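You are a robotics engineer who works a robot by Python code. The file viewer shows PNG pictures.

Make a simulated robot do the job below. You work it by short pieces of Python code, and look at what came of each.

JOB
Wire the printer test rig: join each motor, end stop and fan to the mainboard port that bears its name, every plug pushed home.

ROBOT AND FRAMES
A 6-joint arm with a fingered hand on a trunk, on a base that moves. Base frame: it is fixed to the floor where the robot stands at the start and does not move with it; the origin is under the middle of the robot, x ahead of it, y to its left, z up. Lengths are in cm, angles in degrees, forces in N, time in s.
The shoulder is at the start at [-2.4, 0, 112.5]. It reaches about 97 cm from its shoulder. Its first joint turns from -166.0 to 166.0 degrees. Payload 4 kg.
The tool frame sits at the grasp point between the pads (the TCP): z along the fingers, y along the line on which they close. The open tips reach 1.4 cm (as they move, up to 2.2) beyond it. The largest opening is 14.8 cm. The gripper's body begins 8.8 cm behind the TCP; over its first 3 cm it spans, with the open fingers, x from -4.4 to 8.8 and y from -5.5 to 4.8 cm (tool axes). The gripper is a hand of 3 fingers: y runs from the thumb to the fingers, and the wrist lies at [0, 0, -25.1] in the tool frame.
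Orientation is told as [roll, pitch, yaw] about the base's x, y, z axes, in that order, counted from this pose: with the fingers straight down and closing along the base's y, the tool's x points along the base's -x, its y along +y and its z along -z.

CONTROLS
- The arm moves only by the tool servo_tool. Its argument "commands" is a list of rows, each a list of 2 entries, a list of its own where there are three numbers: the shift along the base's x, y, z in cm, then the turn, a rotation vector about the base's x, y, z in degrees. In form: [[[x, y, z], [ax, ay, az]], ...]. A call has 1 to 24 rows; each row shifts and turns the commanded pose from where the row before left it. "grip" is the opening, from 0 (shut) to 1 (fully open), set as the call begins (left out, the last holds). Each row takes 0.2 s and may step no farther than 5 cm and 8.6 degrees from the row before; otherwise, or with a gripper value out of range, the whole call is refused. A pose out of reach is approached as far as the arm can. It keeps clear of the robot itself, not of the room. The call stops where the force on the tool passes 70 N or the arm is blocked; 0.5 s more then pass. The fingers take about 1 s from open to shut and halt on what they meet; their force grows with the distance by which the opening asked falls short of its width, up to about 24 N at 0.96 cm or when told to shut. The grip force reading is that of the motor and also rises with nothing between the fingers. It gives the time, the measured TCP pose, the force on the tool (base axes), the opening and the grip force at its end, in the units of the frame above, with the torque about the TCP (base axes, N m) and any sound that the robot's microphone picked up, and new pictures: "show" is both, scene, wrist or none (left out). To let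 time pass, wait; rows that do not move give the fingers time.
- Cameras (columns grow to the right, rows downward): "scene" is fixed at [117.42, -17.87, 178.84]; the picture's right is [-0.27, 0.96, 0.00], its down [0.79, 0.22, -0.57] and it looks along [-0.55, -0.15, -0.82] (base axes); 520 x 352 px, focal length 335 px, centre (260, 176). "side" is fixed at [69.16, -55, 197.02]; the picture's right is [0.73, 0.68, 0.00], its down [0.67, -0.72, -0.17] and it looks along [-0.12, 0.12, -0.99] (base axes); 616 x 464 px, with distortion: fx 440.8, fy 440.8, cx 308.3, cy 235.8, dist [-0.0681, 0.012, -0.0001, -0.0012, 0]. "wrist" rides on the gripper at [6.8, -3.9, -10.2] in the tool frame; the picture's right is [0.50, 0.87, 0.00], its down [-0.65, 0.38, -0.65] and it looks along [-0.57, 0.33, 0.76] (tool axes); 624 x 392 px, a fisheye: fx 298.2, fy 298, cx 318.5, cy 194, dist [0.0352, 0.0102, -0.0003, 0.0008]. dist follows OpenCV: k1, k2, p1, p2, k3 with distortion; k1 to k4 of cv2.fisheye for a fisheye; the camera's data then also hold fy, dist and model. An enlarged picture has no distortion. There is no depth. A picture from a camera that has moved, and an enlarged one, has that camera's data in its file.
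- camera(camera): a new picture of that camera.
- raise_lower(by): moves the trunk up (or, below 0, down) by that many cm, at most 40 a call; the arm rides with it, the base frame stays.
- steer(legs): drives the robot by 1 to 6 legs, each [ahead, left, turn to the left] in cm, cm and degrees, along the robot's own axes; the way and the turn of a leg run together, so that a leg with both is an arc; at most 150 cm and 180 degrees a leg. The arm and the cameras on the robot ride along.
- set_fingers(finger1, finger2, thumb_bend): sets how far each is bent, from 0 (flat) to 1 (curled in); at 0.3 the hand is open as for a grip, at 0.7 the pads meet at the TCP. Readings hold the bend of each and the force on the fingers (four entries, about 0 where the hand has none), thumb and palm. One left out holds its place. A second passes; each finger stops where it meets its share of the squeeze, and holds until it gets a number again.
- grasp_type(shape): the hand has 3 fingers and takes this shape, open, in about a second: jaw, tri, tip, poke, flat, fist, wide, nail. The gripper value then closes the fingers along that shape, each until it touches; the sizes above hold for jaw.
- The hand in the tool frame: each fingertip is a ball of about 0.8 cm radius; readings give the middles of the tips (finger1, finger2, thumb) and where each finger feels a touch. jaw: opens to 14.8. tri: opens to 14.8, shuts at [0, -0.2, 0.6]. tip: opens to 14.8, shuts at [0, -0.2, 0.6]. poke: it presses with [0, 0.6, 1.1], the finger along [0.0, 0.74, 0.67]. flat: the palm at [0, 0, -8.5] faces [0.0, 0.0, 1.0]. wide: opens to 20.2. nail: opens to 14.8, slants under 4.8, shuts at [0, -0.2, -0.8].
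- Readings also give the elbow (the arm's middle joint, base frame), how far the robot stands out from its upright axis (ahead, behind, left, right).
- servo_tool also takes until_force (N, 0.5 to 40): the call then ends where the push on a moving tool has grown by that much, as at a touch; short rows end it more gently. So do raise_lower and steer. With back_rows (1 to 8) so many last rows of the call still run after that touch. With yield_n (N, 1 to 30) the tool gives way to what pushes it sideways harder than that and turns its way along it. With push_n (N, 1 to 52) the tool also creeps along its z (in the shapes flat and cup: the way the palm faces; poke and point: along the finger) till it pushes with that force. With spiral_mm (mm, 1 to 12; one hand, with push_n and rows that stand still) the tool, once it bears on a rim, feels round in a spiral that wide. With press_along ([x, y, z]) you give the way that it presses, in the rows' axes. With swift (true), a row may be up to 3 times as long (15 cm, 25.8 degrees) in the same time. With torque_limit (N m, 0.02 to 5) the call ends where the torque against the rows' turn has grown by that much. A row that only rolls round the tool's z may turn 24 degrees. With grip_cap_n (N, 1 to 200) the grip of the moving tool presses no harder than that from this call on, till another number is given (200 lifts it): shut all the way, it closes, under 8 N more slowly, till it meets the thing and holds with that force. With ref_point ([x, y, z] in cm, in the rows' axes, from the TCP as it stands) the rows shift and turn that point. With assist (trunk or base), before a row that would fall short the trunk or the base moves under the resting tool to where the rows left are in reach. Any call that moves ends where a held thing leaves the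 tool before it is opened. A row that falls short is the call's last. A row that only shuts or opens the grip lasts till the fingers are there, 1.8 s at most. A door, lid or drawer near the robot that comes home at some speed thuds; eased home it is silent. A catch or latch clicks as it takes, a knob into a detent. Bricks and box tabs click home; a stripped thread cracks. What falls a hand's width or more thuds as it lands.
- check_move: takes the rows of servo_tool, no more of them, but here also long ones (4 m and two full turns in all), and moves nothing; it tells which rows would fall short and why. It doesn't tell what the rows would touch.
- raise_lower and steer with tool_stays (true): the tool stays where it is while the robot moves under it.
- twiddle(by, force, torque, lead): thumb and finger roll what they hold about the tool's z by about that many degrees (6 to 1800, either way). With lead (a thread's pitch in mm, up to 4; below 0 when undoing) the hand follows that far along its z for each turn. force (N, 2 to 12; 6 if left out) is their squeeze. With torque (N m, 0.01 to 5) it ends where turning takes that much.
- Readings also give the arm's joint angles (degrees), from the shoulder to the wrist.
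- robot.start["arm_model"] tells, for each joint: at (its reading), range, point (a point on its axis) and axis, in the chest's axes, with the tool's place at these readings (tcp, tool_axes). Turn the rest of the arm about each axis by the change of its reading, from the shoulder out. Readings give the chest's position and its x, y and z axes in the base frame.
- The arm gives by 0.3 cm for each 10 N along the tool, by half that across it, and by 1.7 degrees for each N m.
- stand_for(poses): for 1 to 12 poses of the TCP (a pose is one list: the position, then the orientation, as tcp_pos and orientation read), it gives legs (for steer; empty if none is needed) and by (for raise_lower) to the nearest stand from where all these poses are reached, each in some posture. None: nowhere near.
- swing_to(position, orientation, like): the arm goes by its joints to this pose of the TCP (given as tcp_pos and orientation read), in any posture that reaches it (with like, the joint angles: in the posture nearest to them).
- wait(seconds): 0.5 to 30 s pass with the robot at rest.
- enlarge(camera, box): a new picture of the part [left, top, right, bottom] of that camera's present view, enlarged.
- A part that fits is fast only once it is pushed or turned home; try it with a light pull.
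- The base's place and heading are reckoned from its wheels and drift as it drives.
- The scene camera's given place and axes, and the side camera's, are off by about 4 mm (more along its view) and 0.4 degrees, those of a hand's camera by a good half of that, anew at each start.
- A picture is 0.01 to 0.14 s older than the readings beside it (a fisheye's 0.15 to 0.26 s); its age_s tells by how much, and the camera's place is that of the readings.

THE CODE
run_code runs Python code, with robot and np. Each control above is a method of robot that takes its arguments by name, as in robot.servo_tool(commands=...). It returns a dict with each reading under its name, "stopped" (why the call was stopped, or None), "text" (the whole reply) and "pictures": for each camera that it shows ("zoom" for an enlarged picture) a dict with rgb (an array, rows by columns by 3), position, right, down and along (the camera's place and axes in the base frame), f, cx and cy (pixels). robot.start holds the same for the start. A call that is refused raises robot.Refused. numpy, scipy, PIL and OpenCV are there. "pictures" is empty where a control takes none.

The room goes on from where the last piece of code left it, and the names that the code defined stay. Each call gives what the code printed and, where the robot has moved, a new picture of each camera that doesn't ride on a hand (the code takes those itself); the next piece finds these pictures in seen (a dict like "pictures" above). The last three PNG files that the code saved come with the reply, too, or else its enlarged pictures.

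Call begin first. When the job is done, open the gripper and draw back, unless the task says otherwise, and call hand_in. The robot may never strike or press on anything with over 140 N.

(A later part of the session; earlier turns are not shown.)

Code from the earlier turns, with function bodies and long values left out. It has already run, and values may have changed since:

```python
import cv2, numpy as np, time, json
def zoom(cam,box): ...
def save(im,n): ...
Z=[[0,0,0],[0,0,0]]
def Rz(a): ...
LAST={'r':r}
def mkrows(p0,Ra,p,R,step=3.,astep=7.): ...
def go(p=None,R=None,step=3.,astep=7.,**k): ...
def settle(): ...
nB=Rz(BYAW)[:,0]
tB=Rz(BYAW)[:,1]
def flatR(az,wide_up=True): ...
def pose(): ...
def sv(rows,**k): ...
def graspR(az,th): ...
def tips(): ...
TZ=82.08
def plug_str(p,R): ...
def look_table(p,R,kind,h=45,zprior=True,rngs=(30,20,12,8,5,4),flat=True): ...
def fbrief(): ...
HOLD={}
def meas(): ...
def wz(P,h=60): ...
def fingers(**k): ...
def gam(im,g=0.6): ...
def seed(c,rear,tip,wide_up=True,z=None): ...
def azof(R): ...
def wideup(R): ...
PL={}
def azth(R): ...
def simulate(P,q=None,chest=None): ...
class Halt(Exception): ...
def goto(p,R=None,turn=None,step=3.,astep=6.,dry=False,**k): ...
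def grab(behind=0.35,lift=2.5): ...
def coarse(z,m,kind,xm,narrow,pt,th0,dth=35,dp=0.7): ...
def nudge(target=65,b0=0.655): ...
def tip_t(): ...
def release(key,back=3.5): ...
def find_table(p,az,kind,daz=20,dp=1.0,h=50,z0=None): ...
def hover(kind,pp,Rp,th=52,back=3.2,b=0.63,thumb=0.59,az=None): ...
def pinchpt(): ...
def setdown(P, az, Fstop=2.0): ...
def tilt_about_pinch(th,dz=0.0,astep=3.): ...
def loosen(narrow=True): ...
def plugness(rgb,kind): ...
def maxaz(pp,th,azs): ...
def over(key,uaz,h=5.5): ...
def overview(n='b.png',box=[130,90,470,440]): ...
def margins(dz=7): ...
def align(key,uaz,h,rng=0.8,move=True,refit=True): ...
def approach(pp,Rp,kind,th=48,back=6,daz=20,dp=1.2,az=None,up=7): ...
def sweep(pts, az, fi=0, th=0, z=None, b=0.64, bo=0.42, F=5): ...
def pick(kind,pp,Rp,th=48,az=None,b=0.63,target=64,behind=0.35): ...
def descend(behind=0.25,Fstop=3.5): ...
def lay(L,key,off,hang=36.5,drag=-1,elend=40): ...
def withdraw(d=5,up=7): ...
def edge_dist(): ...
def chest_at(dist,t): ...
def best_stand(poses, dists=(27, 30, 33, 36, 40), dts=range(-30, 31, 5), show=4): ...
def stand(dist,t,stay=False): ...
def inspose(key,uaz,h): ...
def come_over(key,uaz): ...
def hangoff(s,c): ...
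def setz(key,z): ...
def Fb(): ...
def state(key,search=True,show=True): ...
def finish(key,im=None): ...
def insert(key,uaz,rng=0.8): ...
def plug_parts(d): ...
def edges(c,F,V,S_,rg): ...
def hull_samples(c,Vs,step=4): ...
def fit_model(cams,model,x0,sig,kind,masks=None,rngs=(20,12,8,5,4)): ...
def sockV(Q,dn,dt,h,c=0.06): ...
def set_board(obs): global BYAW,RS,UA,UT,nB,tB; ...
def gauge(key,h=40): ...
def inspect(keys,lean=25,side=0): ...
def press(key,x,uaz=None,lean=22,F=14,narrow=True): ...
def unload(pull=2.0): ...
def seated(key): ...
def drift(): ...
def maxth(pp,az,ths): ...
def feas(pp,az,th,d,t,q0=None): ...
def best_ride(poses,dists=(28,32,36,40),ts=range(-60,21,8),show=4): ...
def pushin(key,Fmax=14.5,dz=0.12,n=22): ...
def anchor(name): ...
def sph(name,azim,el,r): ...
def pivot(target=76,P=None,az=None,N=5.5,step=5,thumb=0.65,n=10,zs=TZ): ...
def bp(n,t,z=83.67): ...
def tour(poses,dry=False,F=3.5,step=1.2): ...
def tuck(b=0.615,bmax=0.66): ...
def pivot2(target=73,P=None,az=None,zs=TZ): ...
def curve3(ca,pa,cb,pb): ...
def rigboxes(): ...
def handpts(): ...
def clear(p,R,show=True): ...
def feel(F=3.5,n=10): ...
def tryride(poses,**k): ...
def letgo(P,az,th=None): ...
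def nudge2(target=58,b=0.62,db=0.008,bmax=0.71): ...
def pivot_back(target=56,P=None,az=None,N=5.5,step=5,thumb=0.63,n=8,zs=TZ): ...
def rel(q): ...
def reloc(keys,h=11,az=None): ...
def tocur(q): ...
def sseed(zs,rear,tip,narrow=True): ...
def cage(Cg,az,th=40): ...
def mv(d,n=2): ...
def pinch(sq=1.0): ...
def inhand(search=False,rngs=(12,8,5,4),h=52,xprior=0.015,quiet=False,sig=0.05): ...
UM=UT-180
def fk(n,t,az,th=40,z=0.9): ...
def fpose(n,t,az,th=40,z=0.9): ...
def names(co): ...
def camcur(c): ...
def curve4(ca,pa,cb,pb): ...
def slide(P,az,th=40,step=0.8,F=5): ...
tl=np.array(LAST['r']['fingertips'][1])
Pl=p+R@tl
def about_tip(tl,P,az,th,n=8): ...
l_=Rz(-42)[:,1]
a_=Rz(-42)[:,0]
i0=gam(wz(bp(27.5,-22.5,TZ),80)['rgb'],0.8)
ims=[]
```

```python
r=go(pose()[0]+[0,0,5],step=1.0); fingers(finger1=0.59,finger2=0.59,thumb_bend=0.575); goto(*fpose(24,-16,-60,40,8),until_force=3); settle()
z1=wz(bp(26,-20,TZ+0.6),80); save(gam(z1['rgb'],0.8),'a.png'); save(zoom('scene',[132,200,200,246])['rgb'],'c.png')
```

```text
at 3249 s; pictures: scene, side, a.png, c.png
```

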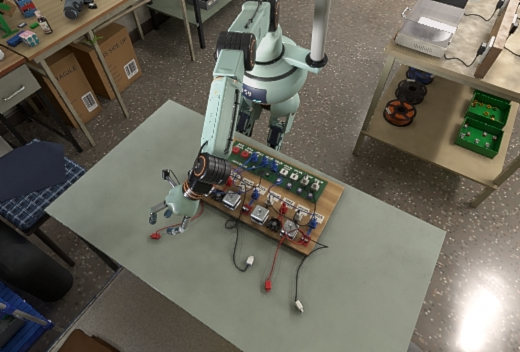

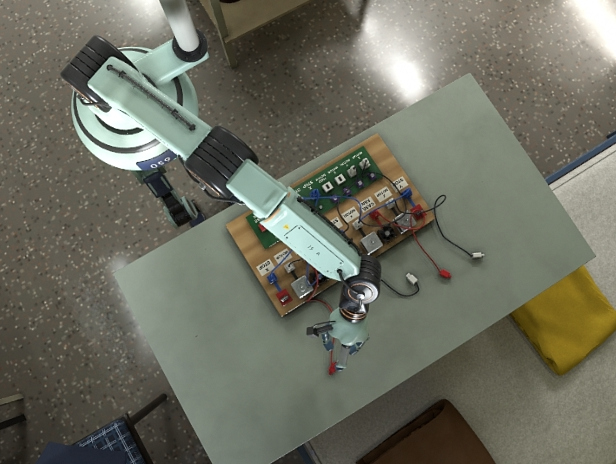

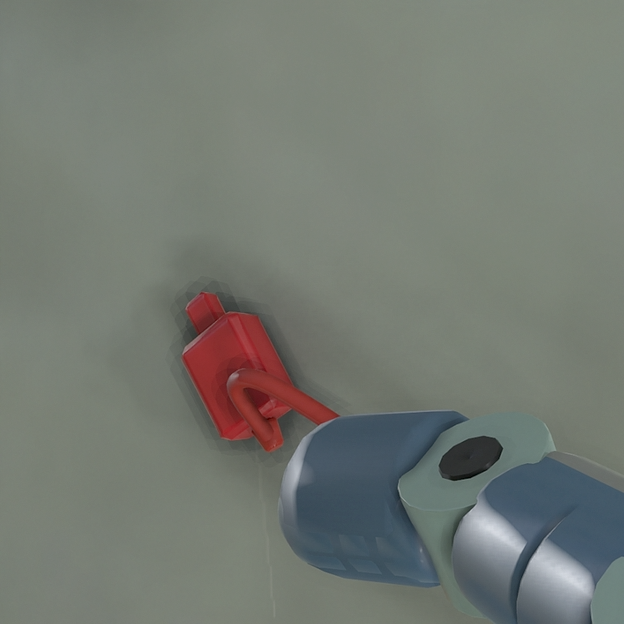

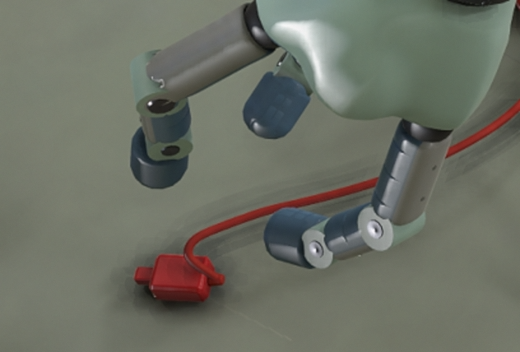

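```python
pp,Rp=seed(z1,(262,425),(203,300),wide_up=False); print(plug_str(pp,Rp),rel(pp))
pp,Rp,im=find_table(pp,azof(Rp),'r',daz=15,dp=0.8); save(im,'a.png'); print(rel(pp))
az_=azof(Rp)
for th in (52,55,57,59): R=graspR(az_,th); print(th,clear(pp-R@[0,0.8,0.6],R))
print(maxth(pp,az_,(58,55,50)))
```

```text
p [ 81.78 -65.57  82.68] az -82.1 el 0.0 roll -90.0 [ 27.2 -19.6]
found p [ 81.82 -65.65  82.62] az -79.8 el -0.1 roll 89.1 {'n': [(164, 183)], 'rms': 0.008}
[ 27.2 -19.7]
[(9.2, 'wood', [4.2, 2.1, -6.5]), (9.3, 'wood', [4.7, 2.3, -4.3])]
52 9.2
[(8.5, 'motordFM', [0, 0, -25]), (8.8, 'wood', [3.2, 2.2, -13.6])]
55 8.5
[(7.8, 'motordFM', [0, 0, -25]), (8.3, 'motordXM', [0, 0, -25])]
57 7.8
[(7.2, 'motordFM', [0, 0, -25]), (7.5, 'motordXM', [0, 0, -25])]
59 7.2
None
at 3249 s; pictures: a.png
```

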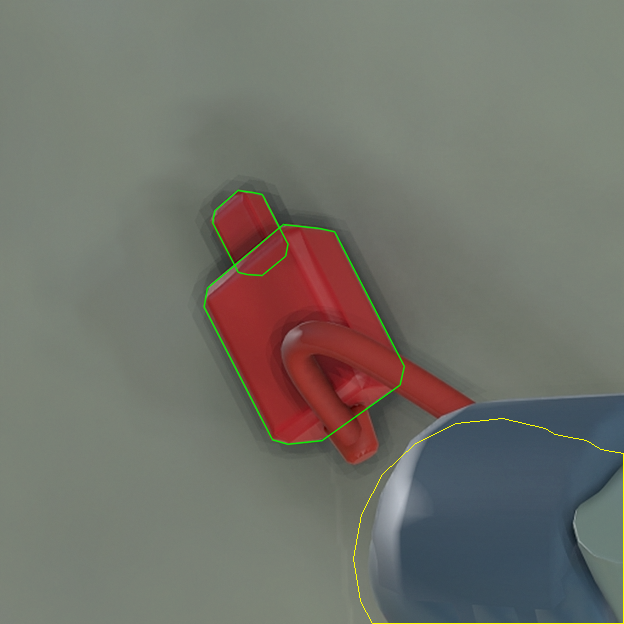

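```python
def ppose(pp,az,th,back=0,up=0): R=graspR(az,th); return (pp-R@[0,0.8,0.6]-R[:,2]*back+[0,0,up],R)
for az_ in (-80,-72):
    print(az_,tryride([ppose(pp,az_,47,6,7),ppose(pp,az_,57,3.2),ppose(pp,az_,57),ppose(pp,az_,57,0,3)],dists=(27.5,29),ts=range(-55,-10,6)))
```

```text
(np.float64(45.7), 27.5, -25, 29, 10, [-6.0, 74.0, 0.0, 41.0, -70.0, 57.0, -70.0], [-4.0, 75.0, 0.0, 36.0, -68.0, 56.0, -75.0])
(np.float64(44.9), 27.5, -31, 24, 11, [-11.0, 76.0, 0.0, 37.0, -68.0, 62.0, -71.0], [-9.0, 77.0, 0.0, 32.0, -66.0, 61.0, -76.0])
(np.float64(44.9), 27.5, -19, 29, 11, [-1.0, 73.0, 0.0, 43.0, -72.0, 52.0, -71.0], [1.0, 75.0, 0.0, 36.0, -69.0, 52.0, -77.0])
(np.float64(42.7), 27.5, -13, 24, 15, [4.0, 74.0, 0.0, 41.0, -72.0, 48.0, -74.0], [5.0, 77.0, 0.0, 32.0, -67.0, 49.0, -82.0])
-80 (27.5, -25)
(np.float64(47.7), 27.5, -43, 28, 9, [-20.0, 75.0, 0.0, 39.0, -69.0, 62.0, -69.0], [-18.0, 76.0, 0.0, 35.0, -68.0, 62.0, -73.0])
(np.float64(47.2), 27.5, -37, 39, 9, [-15.0, 71.0, 0.0, 48.0, -73.0, 57.0, -65.0], [-13.0, 71.0, 0.0, 44.0, -72.0, 56.0, -70.0])
(np.float64(46.8), 29, -37, 27, 11, [-15.0, 74.0, 0.0, 40.0, -71.0, 58.0, -70.0], [-13.0, 76.0, 0.0, 34.0, -69.0, 58.0, -76.0])
(np.float64(46.5), 29, -31, 35, 10, [-10.0, 71.0, 0.0, 46.0, -74.0, 53.0, -68.0], [-8.0, 73.0, 0.0, 41.0, -72.0, 52.0, -74.0])
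-72 (27.5, -43)
at 3249 s; pictures: none, as the robot has not moved
```

```python
go(pose()[0]+[0,0,3]-nB*2); stand(28,-30,True)
pp,Rp,im=approach(pp,Rp,'r',th=52,back=6,az=-76,dp=1.6,up=4); im2=hover('r',pp,Rp,th=57,az=-76); save(np.hstack([im,im2]),'a.png')
```

```text
base [10.86, -33.78, -18.0] None
stand [ 27.8 -29.5]
t 3257.8 p [80.78, -60.98, 86.31] o [-51.9, 0.0, 14.2] F [-0.2, -0.2, -0.6] T [-0.03, 0.0, -0.03] w 3.73 ff 0.1 q [-10.5, 68.1, 0.0, 48.6, -66.0, 54.8, -71.2]   []
found p [ 81.81 -65.87  82.62] az -79.9 el -0.0 roll 89.9 {'n': [(141, 165)], 'rms': 0.009}
plug p [ 81.97 -66.    82.63] az -83.4 el -0.7 roll 88.9 {'n': [(123, 158)], 'rms': 0.007}
at 3260 s; pictures: scene, side, a.png
```

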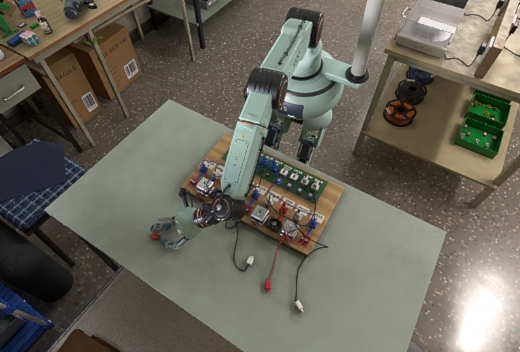

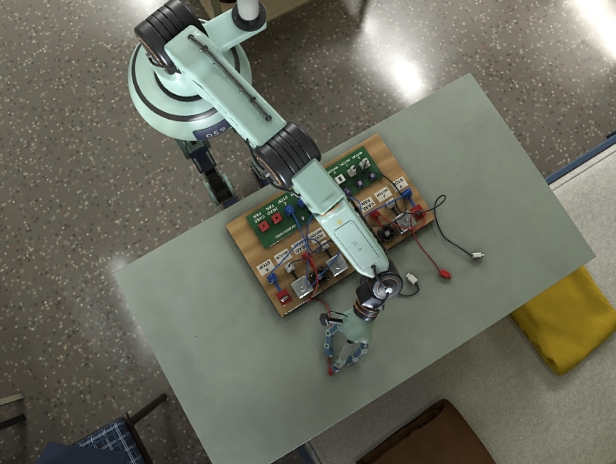

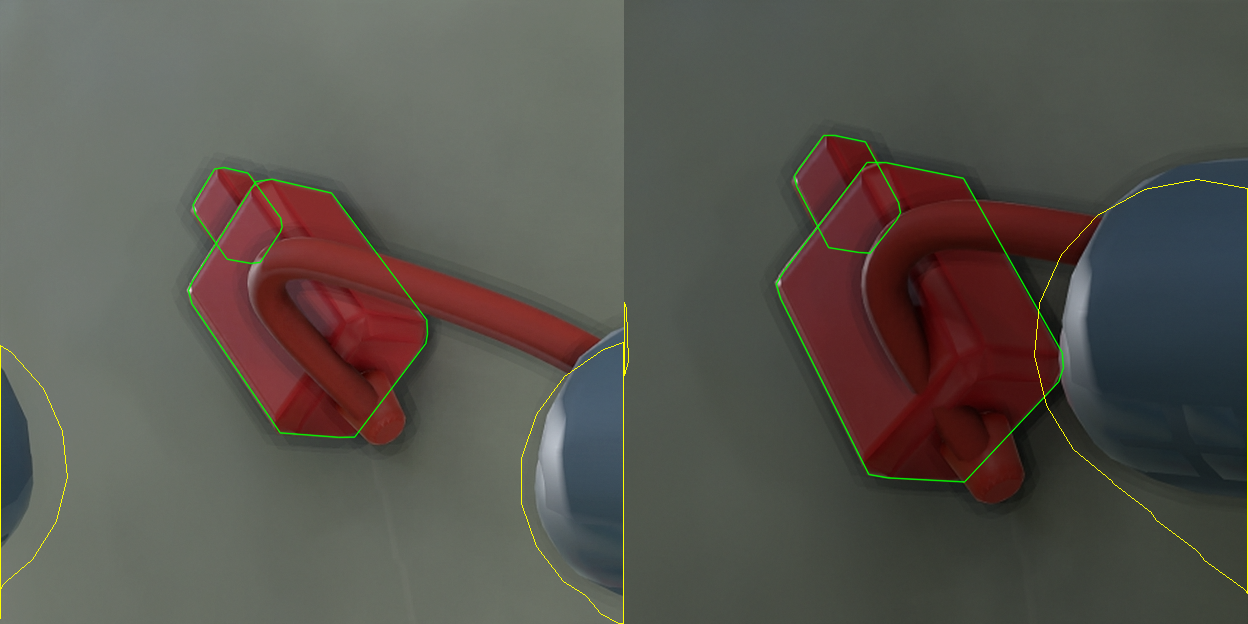

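```python
R=pose()[1]; go(pose()[0]-R[:,2]*1.5+[0,0,1.5],step=0.8); settle()
goto(*ppose(PL['p'],-76,45,0.8,3.6),step=1.0,until_force=3); settle()
pp,Rp,im=look_table(PL['p'],PL['R'],'r',rngs=(20,12,8,5,4),flat=False,h=60); save(im,'a.png'); save(zoom('scene',[132,205,200,251])['rgb'],'c.png')
```

```text
plug p [ 81.77 -66.11  82.63] az -77.6 el -2.5 roll 78.2 {'n': [(31, 166)], 'rms': 0.005}
at 3264 s; pictures: scene, side, a.png, c.png
```

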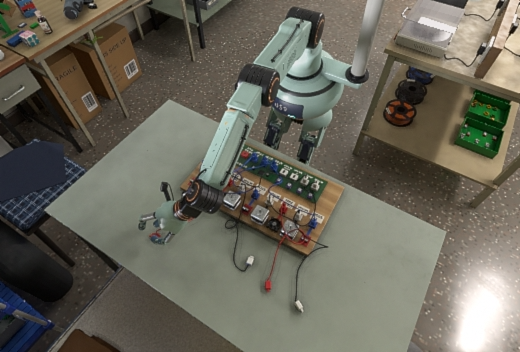

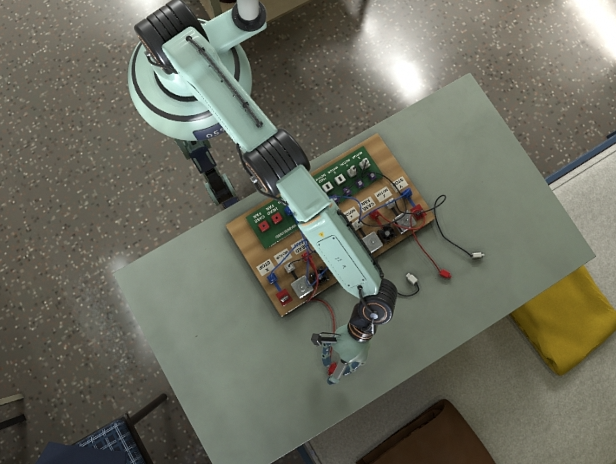

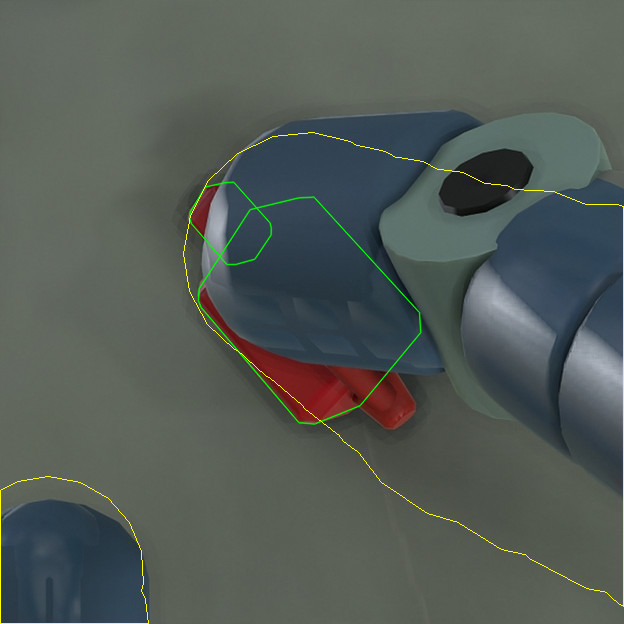

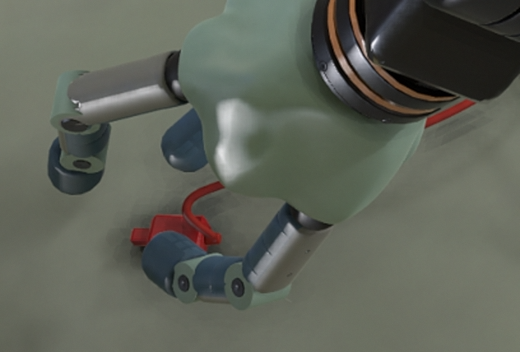

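```python
pp=np.array([81.87,-65.93,82.63]); Rp=flatR(-80,False)
goto(*ppose(pp,-78,45,0,0.7),step=0.6,until_force=3); settle()
pp,Rp,im=look_table(pp,Rp,'r',rngs=(20,12,8,5,4),flat=False,h=60)
goto(*ppose(pp,-78,56,0,0.7),step=0.6,astep=3,until_force=3); settle()
pp,Rp,im2=look_table(pp,Rp,'r',rngs=(20,12,8,5,4),flat=False,h=60)
save(np.hstack([im,im2]),'a.png'); save(zoom('scene',[132,205,200,251])['rgb'],'c.png'); print(tips()[:,2]-TZ)
```

```text
plug p [ 82.1  -65.81  82.66] az -83.8 el -1.1 roll 88.7 {'n': [(147, 165)], 'rms': 0.01}
plug p [ 82.   -65.77  82.69] az -83.4 el -1.7 roll 87.4 {'n': [(115, 157)], 'rms': 0.01}
[0.9  0.94 4.28]
at 3268 s; pictures: scene, side, a.png, c.png
```

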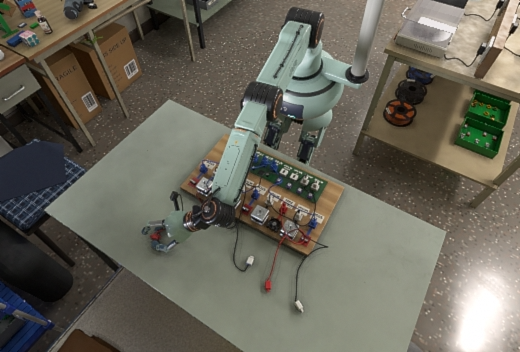

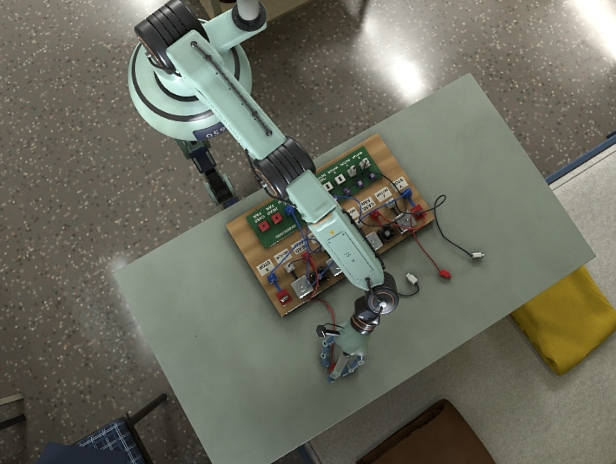

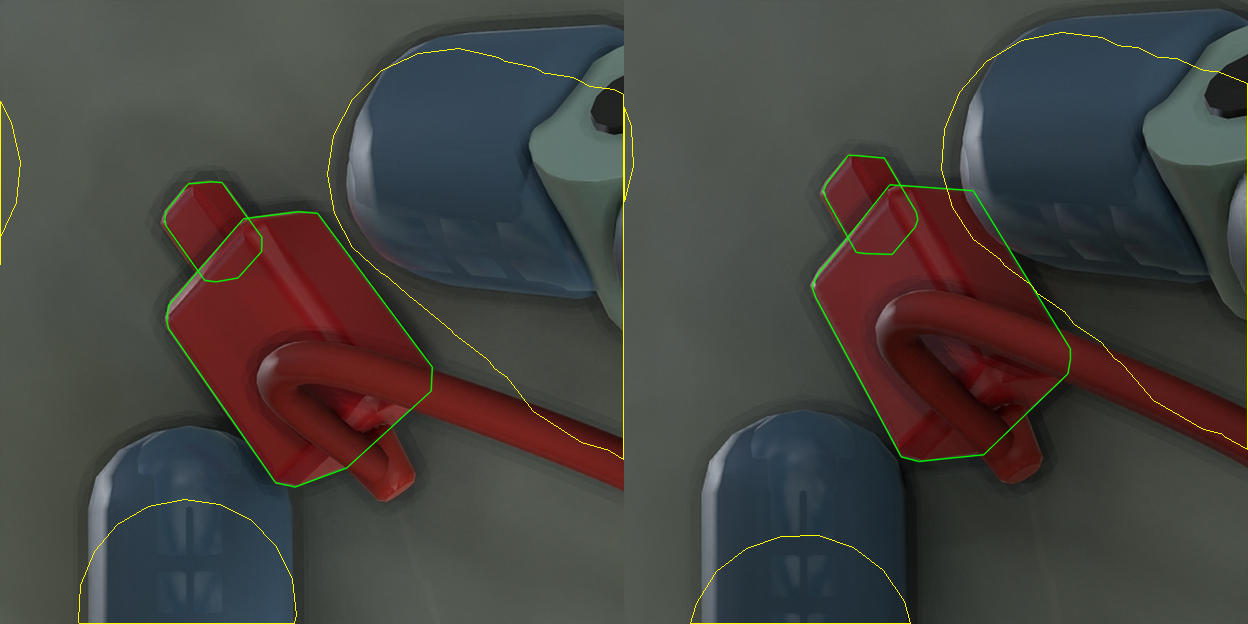

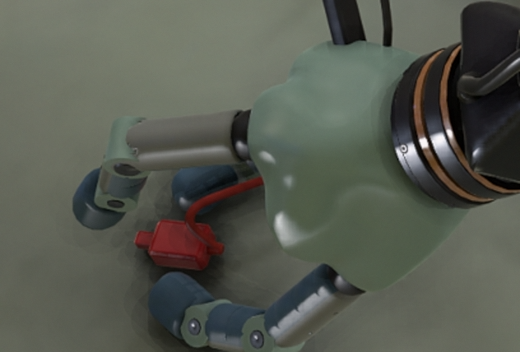

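```python
PL.update(kind='r',p=np.r_[pp[:2],TZ+0.57],R=flatR(-81,False),th=56)
R=graspR(-81,56); t_=np.array(LAST['r']['fingertips']); mid=(t_[0]+t_[1])/2; pin=PL['p']-0.35*Rz(-81)[:,0]; pin[2]=TZ+0.8
tg=pin-R@np.array([mid[0],0.74,0.58]); tg[2]=TZ+0.98-(R@mid)[2]
go(tg,R,step=0.4,astep=2); settle(); print(tips()[:2,2]-TZ,LAST['r']['mean force'])
pinch(1.0); go(pose()[0]+[0,0,2.0],step=0.8); settle(); save(inhand(True),'a.png'); fbrief()
```

```text
[0.93 0.86] [-0.07, -0.02, -0.19]
feel 82.91:0.0 82.93:2.3 82.89:2.6 82.94:3.4 82.93:5.9 82.95:4.4 82.81:4.6 82.79:6.0 82.87:8.2 [4.9, 4.0] [[2.01, 1.52, 1.12], [-2.51, 1.33, 1.16], None]
before squeeze [82.85 82.89] [2.72, -0.27, 8.18]
inhand p [-0.17  0.51  0.31] xm -0.22 theta 58.1 ax -4.5 roll 6.9 pinch along 0.32 up 0.20 {'n': [(82, 152)], 'rms': 0.013}
bend [0.7, 0.66, 0.59] tips [[1.06, 0.05, 0.42], [-1.64, 0.3, 0.52], [0.02, -2.8, 0.52]] ff [9.1, 9.0, 0.0, 0.1, 0.0, 0.0] touch [[0.55, 0.23, 0.4], [-0.98, 0.18, 0.48], None] F [0.1, -0.2, 0.6]
at 3286 s; pictures: scene, side, a.png
```

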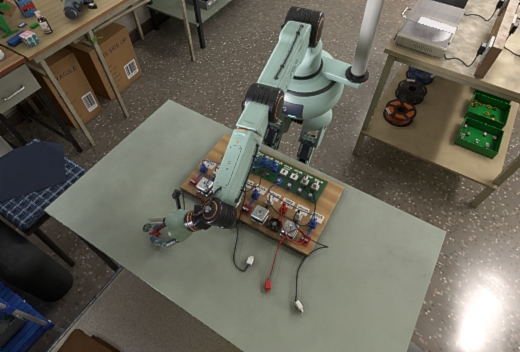

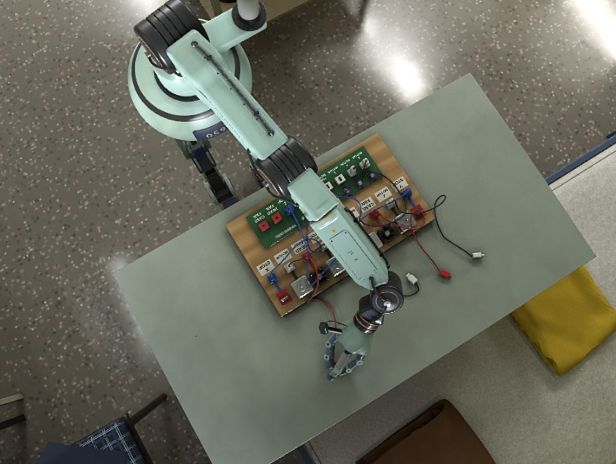

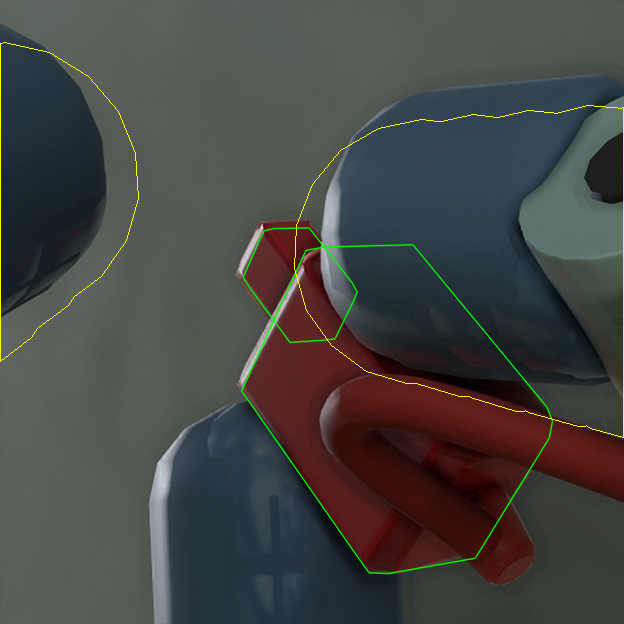

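```python
def draw(P,az,th,h=1.6,step=0.8,F=1.6):
    p,R=pose(); P0=p+R@HOLD['p']; a0,t0=azth(R); da=(az-a0+180)%360-180; P=np.array([P[0],P[1],TZ+h])
    n=int(np.ceil(max(np.linalg.norm(P-P0)/step,abs(da)/3,abs(th-t0)/3))); log=[]
    Q=[(P0+(P-P0)*s,graspR(a0+da*s,t0+(th-t0)*s)) for s in np.arange(1,n+1)/n]
    q,m,j,e=simulate([(a-b@HOLD['p'],b) for a,b in Q])
    if m<2 or e>0.01: raise Halt('draw %s'%[q,m,j,e])
    for a,b in Q:
        p,R=pose(); r=sv(mkrows(p,R,a-b@HOLD['p'],b,2,6)+[Z,Z,Z])
        if r['stopped']: log.append(r['stopped']); break
        f=np.array(r['mean force']); log.append('%.1f'%np.linalg.norm(f))
        if np.linalg.norm(f)>F: print('pull',f); break
    print(' '.join(log),rel(pose()[0]+pose()[1]@HOLD['p']))
draw(bp(25,-31),-68,54,h=1.8,step=1.5); i0=inhand(); save(i0,'a.png'); save(zoom('scene',[120,160,240,260])['rgb'],'c.png')
```

```text
0.5 0.2 0.3 0.5 0.3 0.1 0.3 0.2 [ 25. -31.]
inhand p [-0.17  0.51  0.32] xm -0.21 theta 57.5 ax -4.1 roll 5.7 pinch along 0.31 up 0.21 {'n': [(85, 153)], 'rms': 0.012}
at 3293 s; pictures: scene, side, a.png, c.png
```

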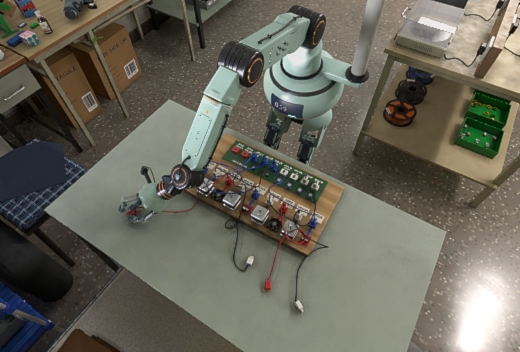

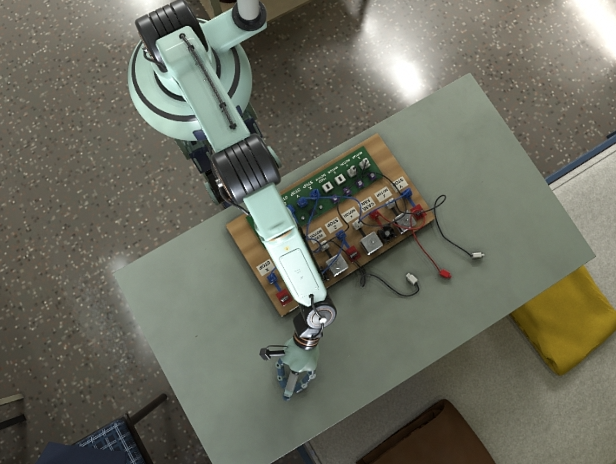

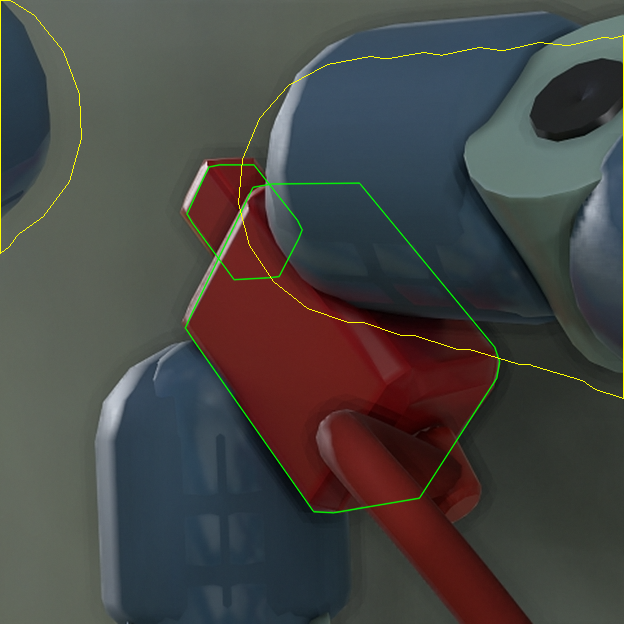

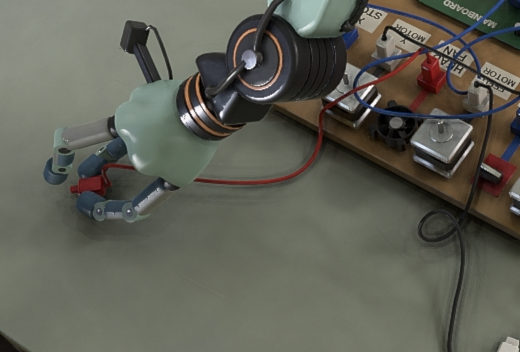

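```python
draw(bp(24.5,-41),-72,52,h=1.8,step=0.6,F=1.3); i0=inhand(); save(i0,'a.png'); save(zoom('scene',[100,150,240,250])['rgb'],'c.png')
```

```text
0.6 0.1 0.3 0.3 0.4 0.4 0.2 0.3 0.7 0.3 0.2 0.3 0.4 0.6 0.4 0.3 0.6 [ 24.5 -41. ]
inhand p [-0.17  0.51  0.31] xm -0.21 theta 58.0 ax -4.5 roll 6.0 pinch along 0.36 up 0.18 {'n': [(90, 152)], 'rms': 0.013}
at 3309 s; pictures: scene, side, a.png, c.png
```

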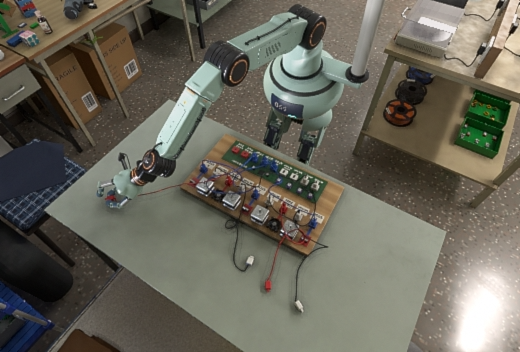

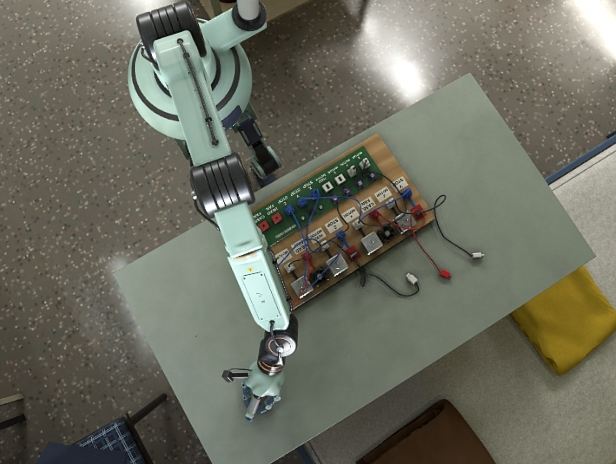

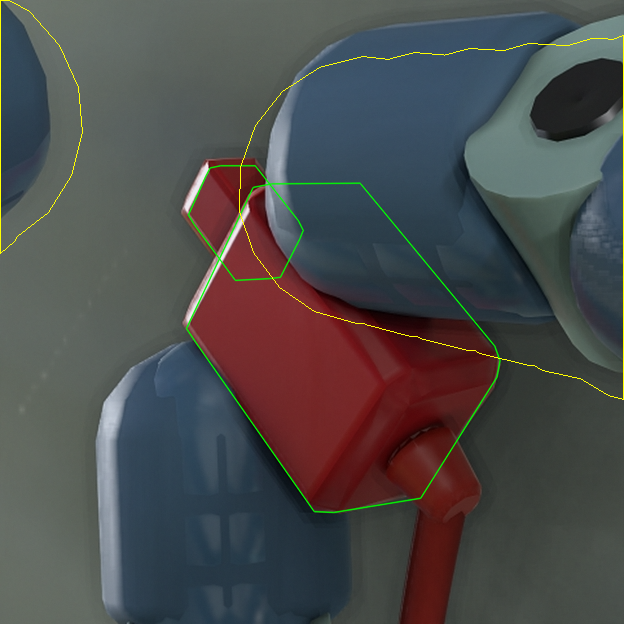

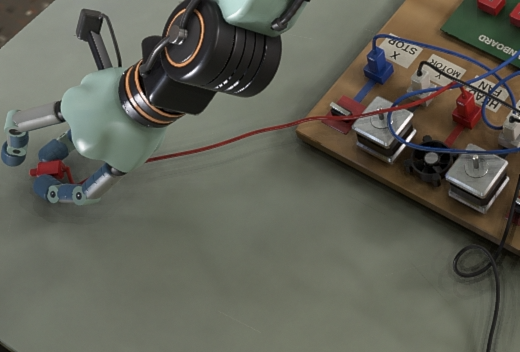

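```python
draw(bp(26,-42.8),-70,54,h=2.0,step=0.3,F=1.1); i0=inhand(); save(i0,'a.png'); save(zoom('scene',[90,150,240,250])['rgb'],'c.png')
```

```text
0.5 0.2 0.5 0.6 0.4 0.6 0.4 0.5 [ 26.  -42.8]
inhand p [-0.15  0.51  0.29] xm -0.19 theta 58.6 ax -4.5 roll 6.5 pinch along 0.38 up 0.16 {'n': [(90, 152)], 'rms': 0.013}
at 3316 s; pictures: scene, side, a.png, c.png
```

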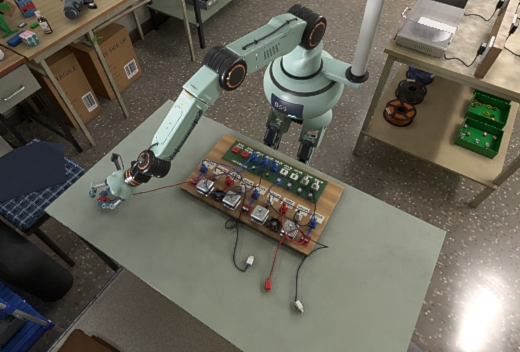

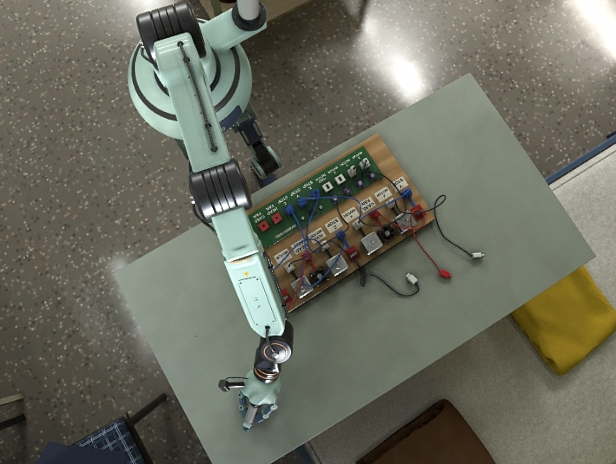

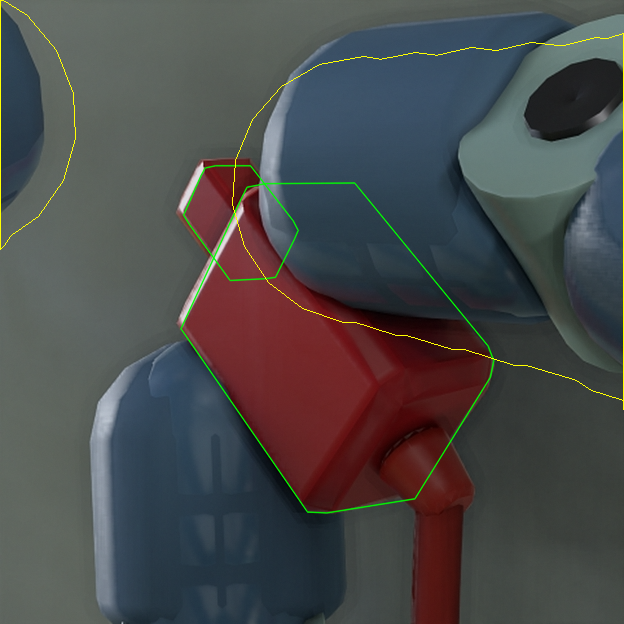

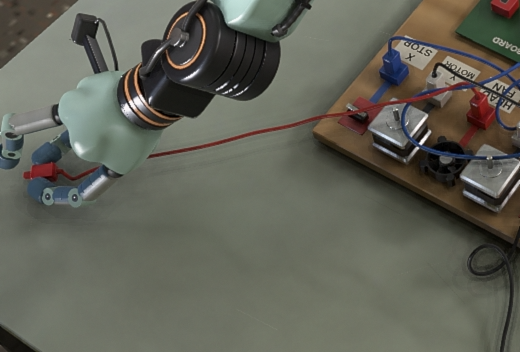

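```python
draw(bp(26.8,-43.9),-70,55,h=2.0,step=0.2,F=1.2); i0=inhand()
c_=rel(pose()[0]+pose()[1]@HOLD['p']); draw(bp(c_[0]-2.2,c_[1]+2.2),-70,55,h=1.6,step=1,F=3)
save(np.hstack([i0,inhand()]),'a.png'); save(zoom('scene',[90,150,240,250])['rgb'],'c.png')
```

```text
0.4 0.8 0.5 0.5 0.5 0.8 0.6 [ 26.8 -43.9]
inhand p [-0.14  0.51  0.28] xm -0.18 theta 59.0 ax -4.5 roll 6.8 pinch along 0.38 up 0.16 {'n': [(90, 152)], 'rms': 0.013}
0.9 0.1 0.6 0.3 [ 24.6 -41.7]
inhand p [-0.15  0.51  0.3 ] xm -0.19 theta 58.1 ax -4.7 roll 6.0 pinch along 0.37 up 0.17 {'n': [(90, 152)], 'rms': 0.013}
at 3326 s; pictures: scene, side, a.png, c.png
```

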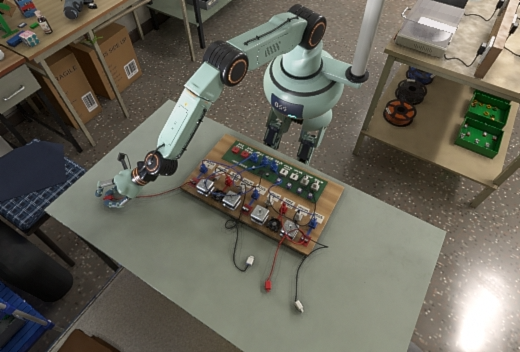

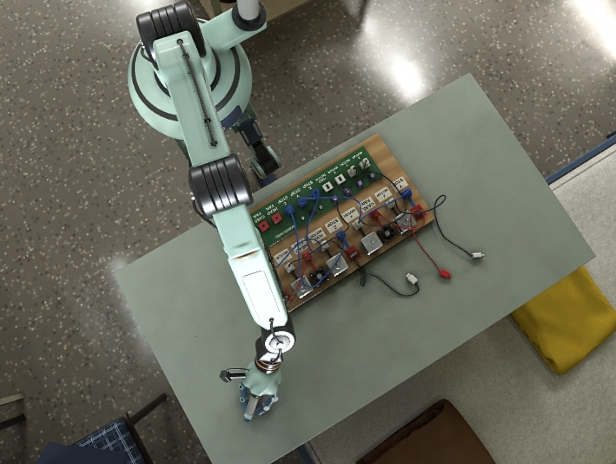

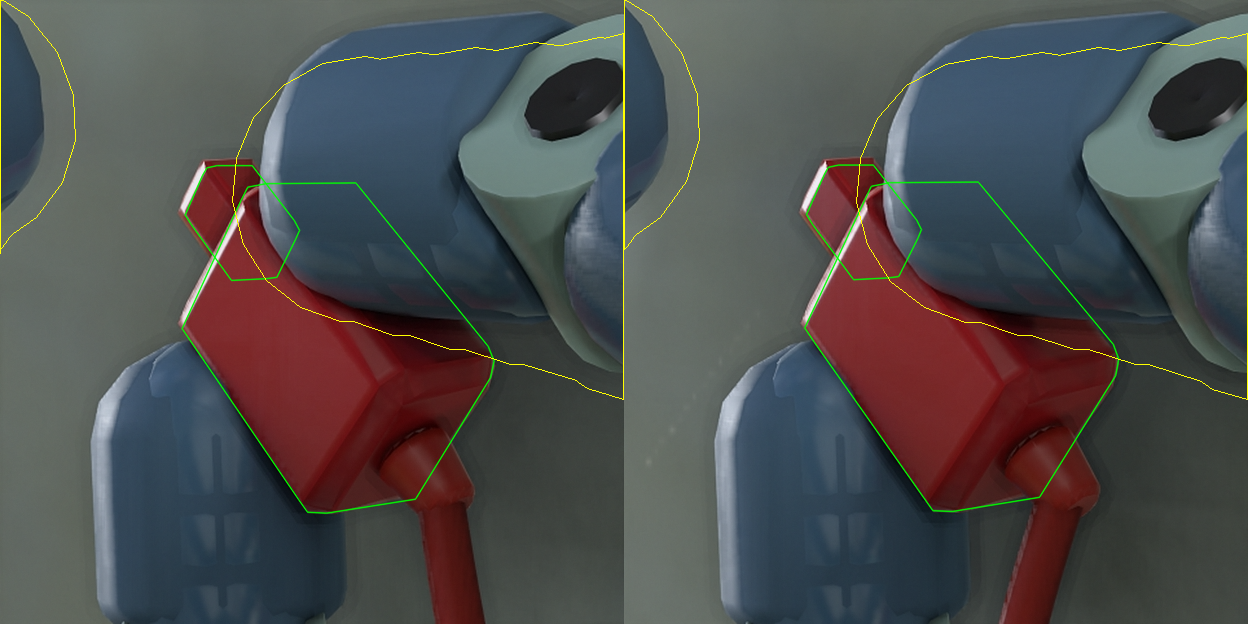

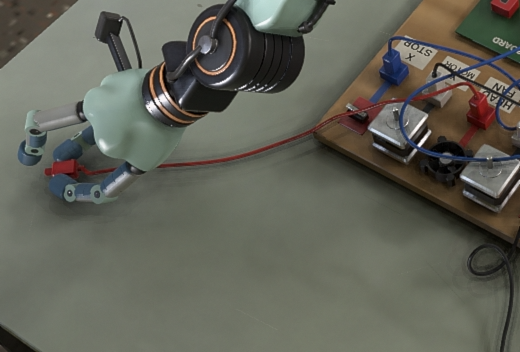

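```python
P_=letgo(bp(24.6,-41.7),-70,th=50); pp,Rp,im=find_table(P_,-70,'r',daz=30,dp=1.6,h=60); save(im,'a.png'); print(rel(pp))
```

```text
let go from 1.1 cm [0.0, 0.1, 0.1, 0.0, 0.0, 0.0]
found p [ 72.29 -84.81  82.77] az -73.1 el -2.3 roll 84.2 {'n': [(103, 162)], 'rms': 0.009}
[ 24.  -40.8]
at 3334 s; pictures: scene, side, a.png
```

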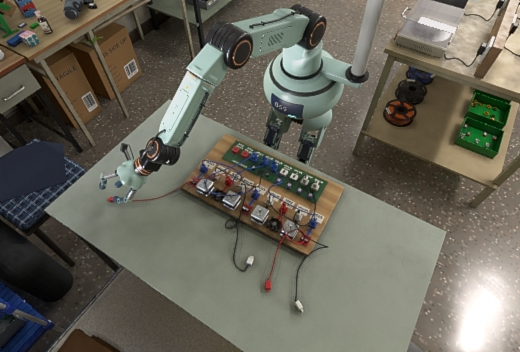

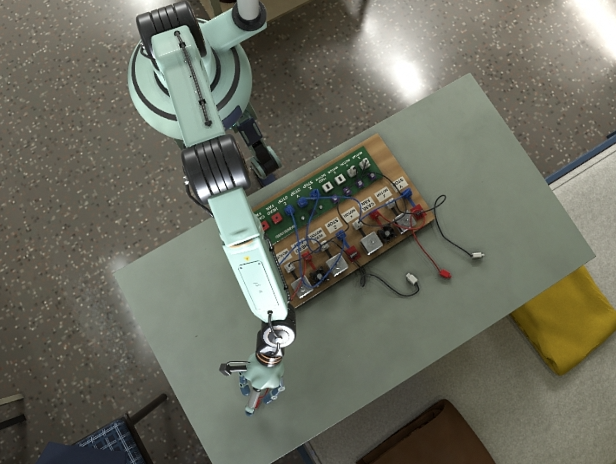

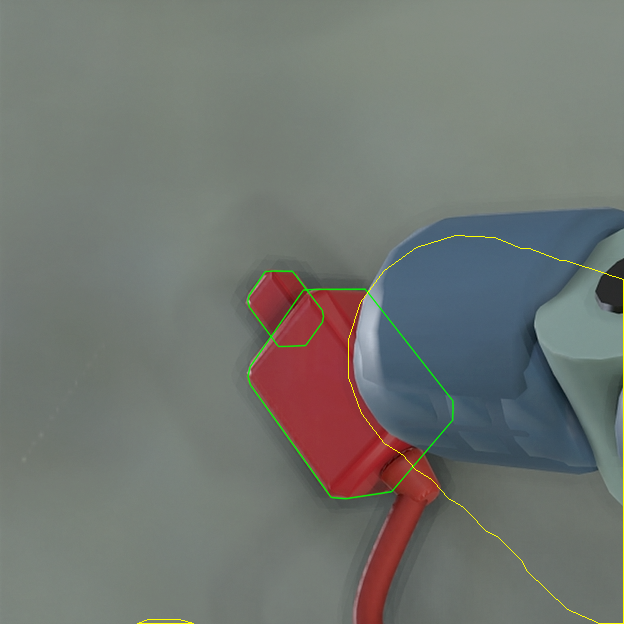

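```python
def pick2(kind,pp,Rp,th=57,az=None,behind=0.35,b=0.63):
    pp=pp.copy(); pp[2]=TZ+(0.77 if wideup(Rp) else 0.57)
    im0=hover(kind,pp,Rp,th=th,az=az,b=b); Rl=PL['R']; az=azof(Rl) if az is None else az; PL['R']=flatR(az,wideup(Rl))
    descend(behind=behind); p2,R2,im1=look_table(PL['p'],Rl,kind,rngs=(20,12,8,5,4),flat=False,h=50)
    p,R=meas(); a=Rz(az)[:,0]; l=Rz(az)[:,1]; m=pinchpt(); e=p2-behind*a-(p+R@np.array([m[0],0.62 if wideup(Rl) else 0.74,0.58])); d=a*(e@a)+l*(e@l)
    print('correct along %.2f side %.2f'%(e@a,e@l))
    if 0.12<np.linalg.norm(d)<1.2: go(pose()[0]+d+[0,0,0.05],step=0.4); settle()
    PL['p']=p2; pinch(1.0); go(pose()[0]+[0,0,2.2],step=0.8); settle(); im2=inhand(True); fbrief()
    save(cv2.resize(np.hstack([im0,im1,im2]),None,fx=0.7,fy=0.7,interpolation=cv2.INTER_AREA),'a.png')
pick2('r',pp,Rp,th=57,behind=0.5)
```

```text
plug p [ 72.31 -84.87  82.7 ] az -73.8 el -1.8 roll 88.3 {'n': [(127, 156)], 'rms': 0.008}
down: tips z [82.95 82.95] F [0.38, -0.44, 0.22] touch None 
plug p [ 72.3  -84.82  82.73] az -72.8 el -2.5 roll 87.5 {'n': [(119, 153)], 'rms': 0.01}
correct along 0.02 side -0.06
feel 82.94:0.0 82.95:0.3 82.94:2.5 82.86:3.3 82.90:4.2 82.99:4.4 82.97:4.8 82.86:8.3 [7.0, 7.0] [[1.59, 1.35, 0.93], [-1.06, 1.52, 0.88], None]
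before squeeze [82.89 82.84] [0.36, -0.24, 8.31]
inhand p [0.02 0.   1.24] xm 0.00 theta 57.9 ax 0.7 roll 3.6 pinch along -0.53 up 0.30 {'n': [(94, 153)], 'rms': 0.012}
bend [0.68, 0.67, 0.59] tips [[1.36, 0.01, 0.56], [-1.34, 0.04, 0.7], [0.02, -2.78, 0.6]] ff [9.1, 9.1, 0.1, 0.0, 0.1, 0.0] touch [[0.82, 0.2, 0.58], [-0.78, 0.19, 0.64], None] F [-0.3, 0.0, 0.4]
at 3353 s; pictures: scene, side, a.png
```

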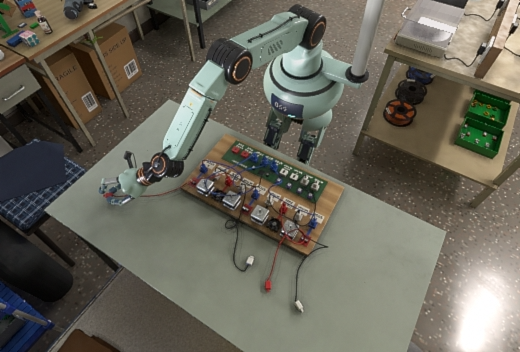

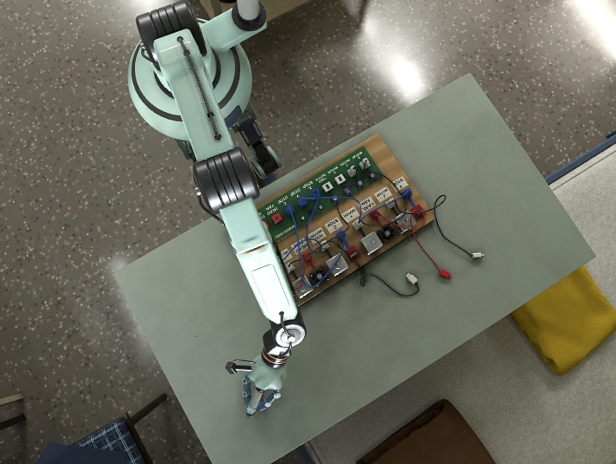

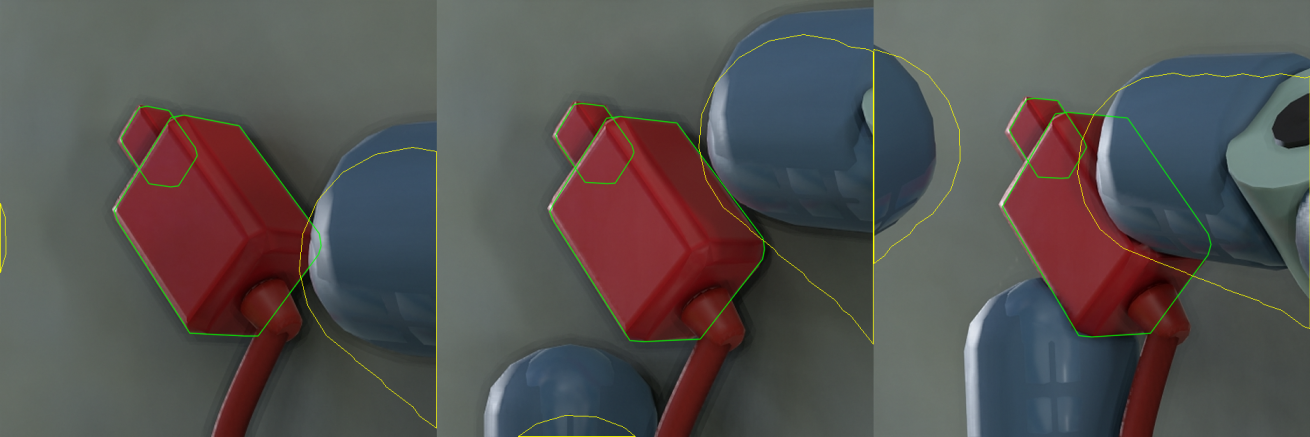

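```python
def hpose(P,az,th,h): R=graspR(az,th); return (np.array([P[0],P[1],TZ+h])-R@HOLD['p'],R)
way=[hpose(bp(15,-38),-95,25,6),hpose(bp(5,-36),-112,-25,5),hpose(bp(5,-36),-112,-10,2)]
tour(way,dry=True)
for w in way: clear(*w)
print(tryride(way+[(sph('HF',-120,50,22),graspR(-110,-25)),inspose('mHF',UM,9),inspose('mHF',UM,-1)],dists=(28,32,36),ts=range(-70,-20,8)))
```

```text
[ 65. -79.  89.] [  14.   56.    0.   57.  -27.   51. -101.] 54 11 0.0
[ 55. -75.  88.] [  32.   58.    0.   57.   27.   74. -130.] 41 7 0.0
[ 56. -75.  85.] [  27.   54.    0.   67.   15.   57. -122.] 44 6 0.0
[(11.9, 'wood', [4.7, 2.3, -4.3]), (12.2, 'wood', [3.1, 1.35, -1.8])]
[(10.7, 'wood', [2.0, 0.7, 0.6]), (10.9, 'wood', [-2.0, 0.7, 0.6])]
[(9.7, 'wood', [2.0, 0.7, 0.6]), (9.8, 'wood', [3.1, 1.35, -1.8])]
(np.float64(45.3), 32, -30, 25, 22, [30.0, 65.0, 0.0, 41.0, 26.0, 80.0, -124.0], [17.0, 33.0, 0.0, 115.0, 51.0, 45.0, -147.0])
(np.float64(45.2), 32, -29.5, 25, 22, [30.0, 66.0, 0.0, 39.0, 26.0, 81.0, -123.0], [18.0, 33.0, 0.0, 115.0, 50.0, 46.0, -147.0])
(np.float64(44.9), 32, -38, 27, 21, [24.0, 56.0, 0.0, 59.0, 28.0, 69.0, -123.0], [7.0, 31.0, 0.0, 119.0, 58.0, 40.0, -145.0])
(np.float64(44.3), 32, -54, 28, 16, [10.0, 47.0, 0.0, 77.0, 32.0, 56.0, -117.0], [-14.0, 32.0, 0.0, 118.0, 69.0, 31.0, -136.0])
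(32, -30)
at 3353 s; pictures: none, as the robot has not moved
```

```python
tour(way[:2],F=3); settle(); save(pivot2(target=74,P=bp(5,-36)[:2],az=-112),'a.png'); fbrief()
```

```text
thumb 0.615 below tip by -0.28 f 0.0 theta 55.0 up 0.35
stands: tip z 81.87 [-0.24, -0.23, 4.73] [10.0, 10.1, 0.1, 0.0, 0.1, 0.0]
  th -30 theta 60.4 lean -0.4 along -0.53 up 0.21 [-0.2, 0.2, 4.91] 0.0 [(96, 153)]
  th -25 theta 67.0 lean -2.1 along -0.50 up 0.22 [0.05, 1.18, 4.52] 0.1 [(90, 147)]
  th -20 theta 70.1 lean -0.1 along -0.37 up 0.16 [0.13, 0.17, 2.45] 0.0 [(75, 144)]
  th -15 theta 76.0 lean -0.9 along -0.33 up 0.17 [0.31, 0.85, 3.62] 0.1 [(74, 140)]
inhand p [-0.03  0.22  1.08] xm -0.02 theta 68.9 ax -0.9 roll -1.9 pinch along -0.40 up 0.18 {'n': [(75, 145)], 'rms': 0.008}
bend [0.69, 0.68, 0.6] tips [[1.15, 0.19, 0.65], [-1.27, 0.22, 0.64], [0.01, -2.59, 0.65]] ff [8.4, 8.3, 0.0, 0.0, 0.0, 0.0] touch [[0.76, 0.18, 0.72], [-0.81, 0.19, 0.65], None] F [-0.5, 0.1, -1.0]
at 3379 s; pictures: scene, side, a.png
```

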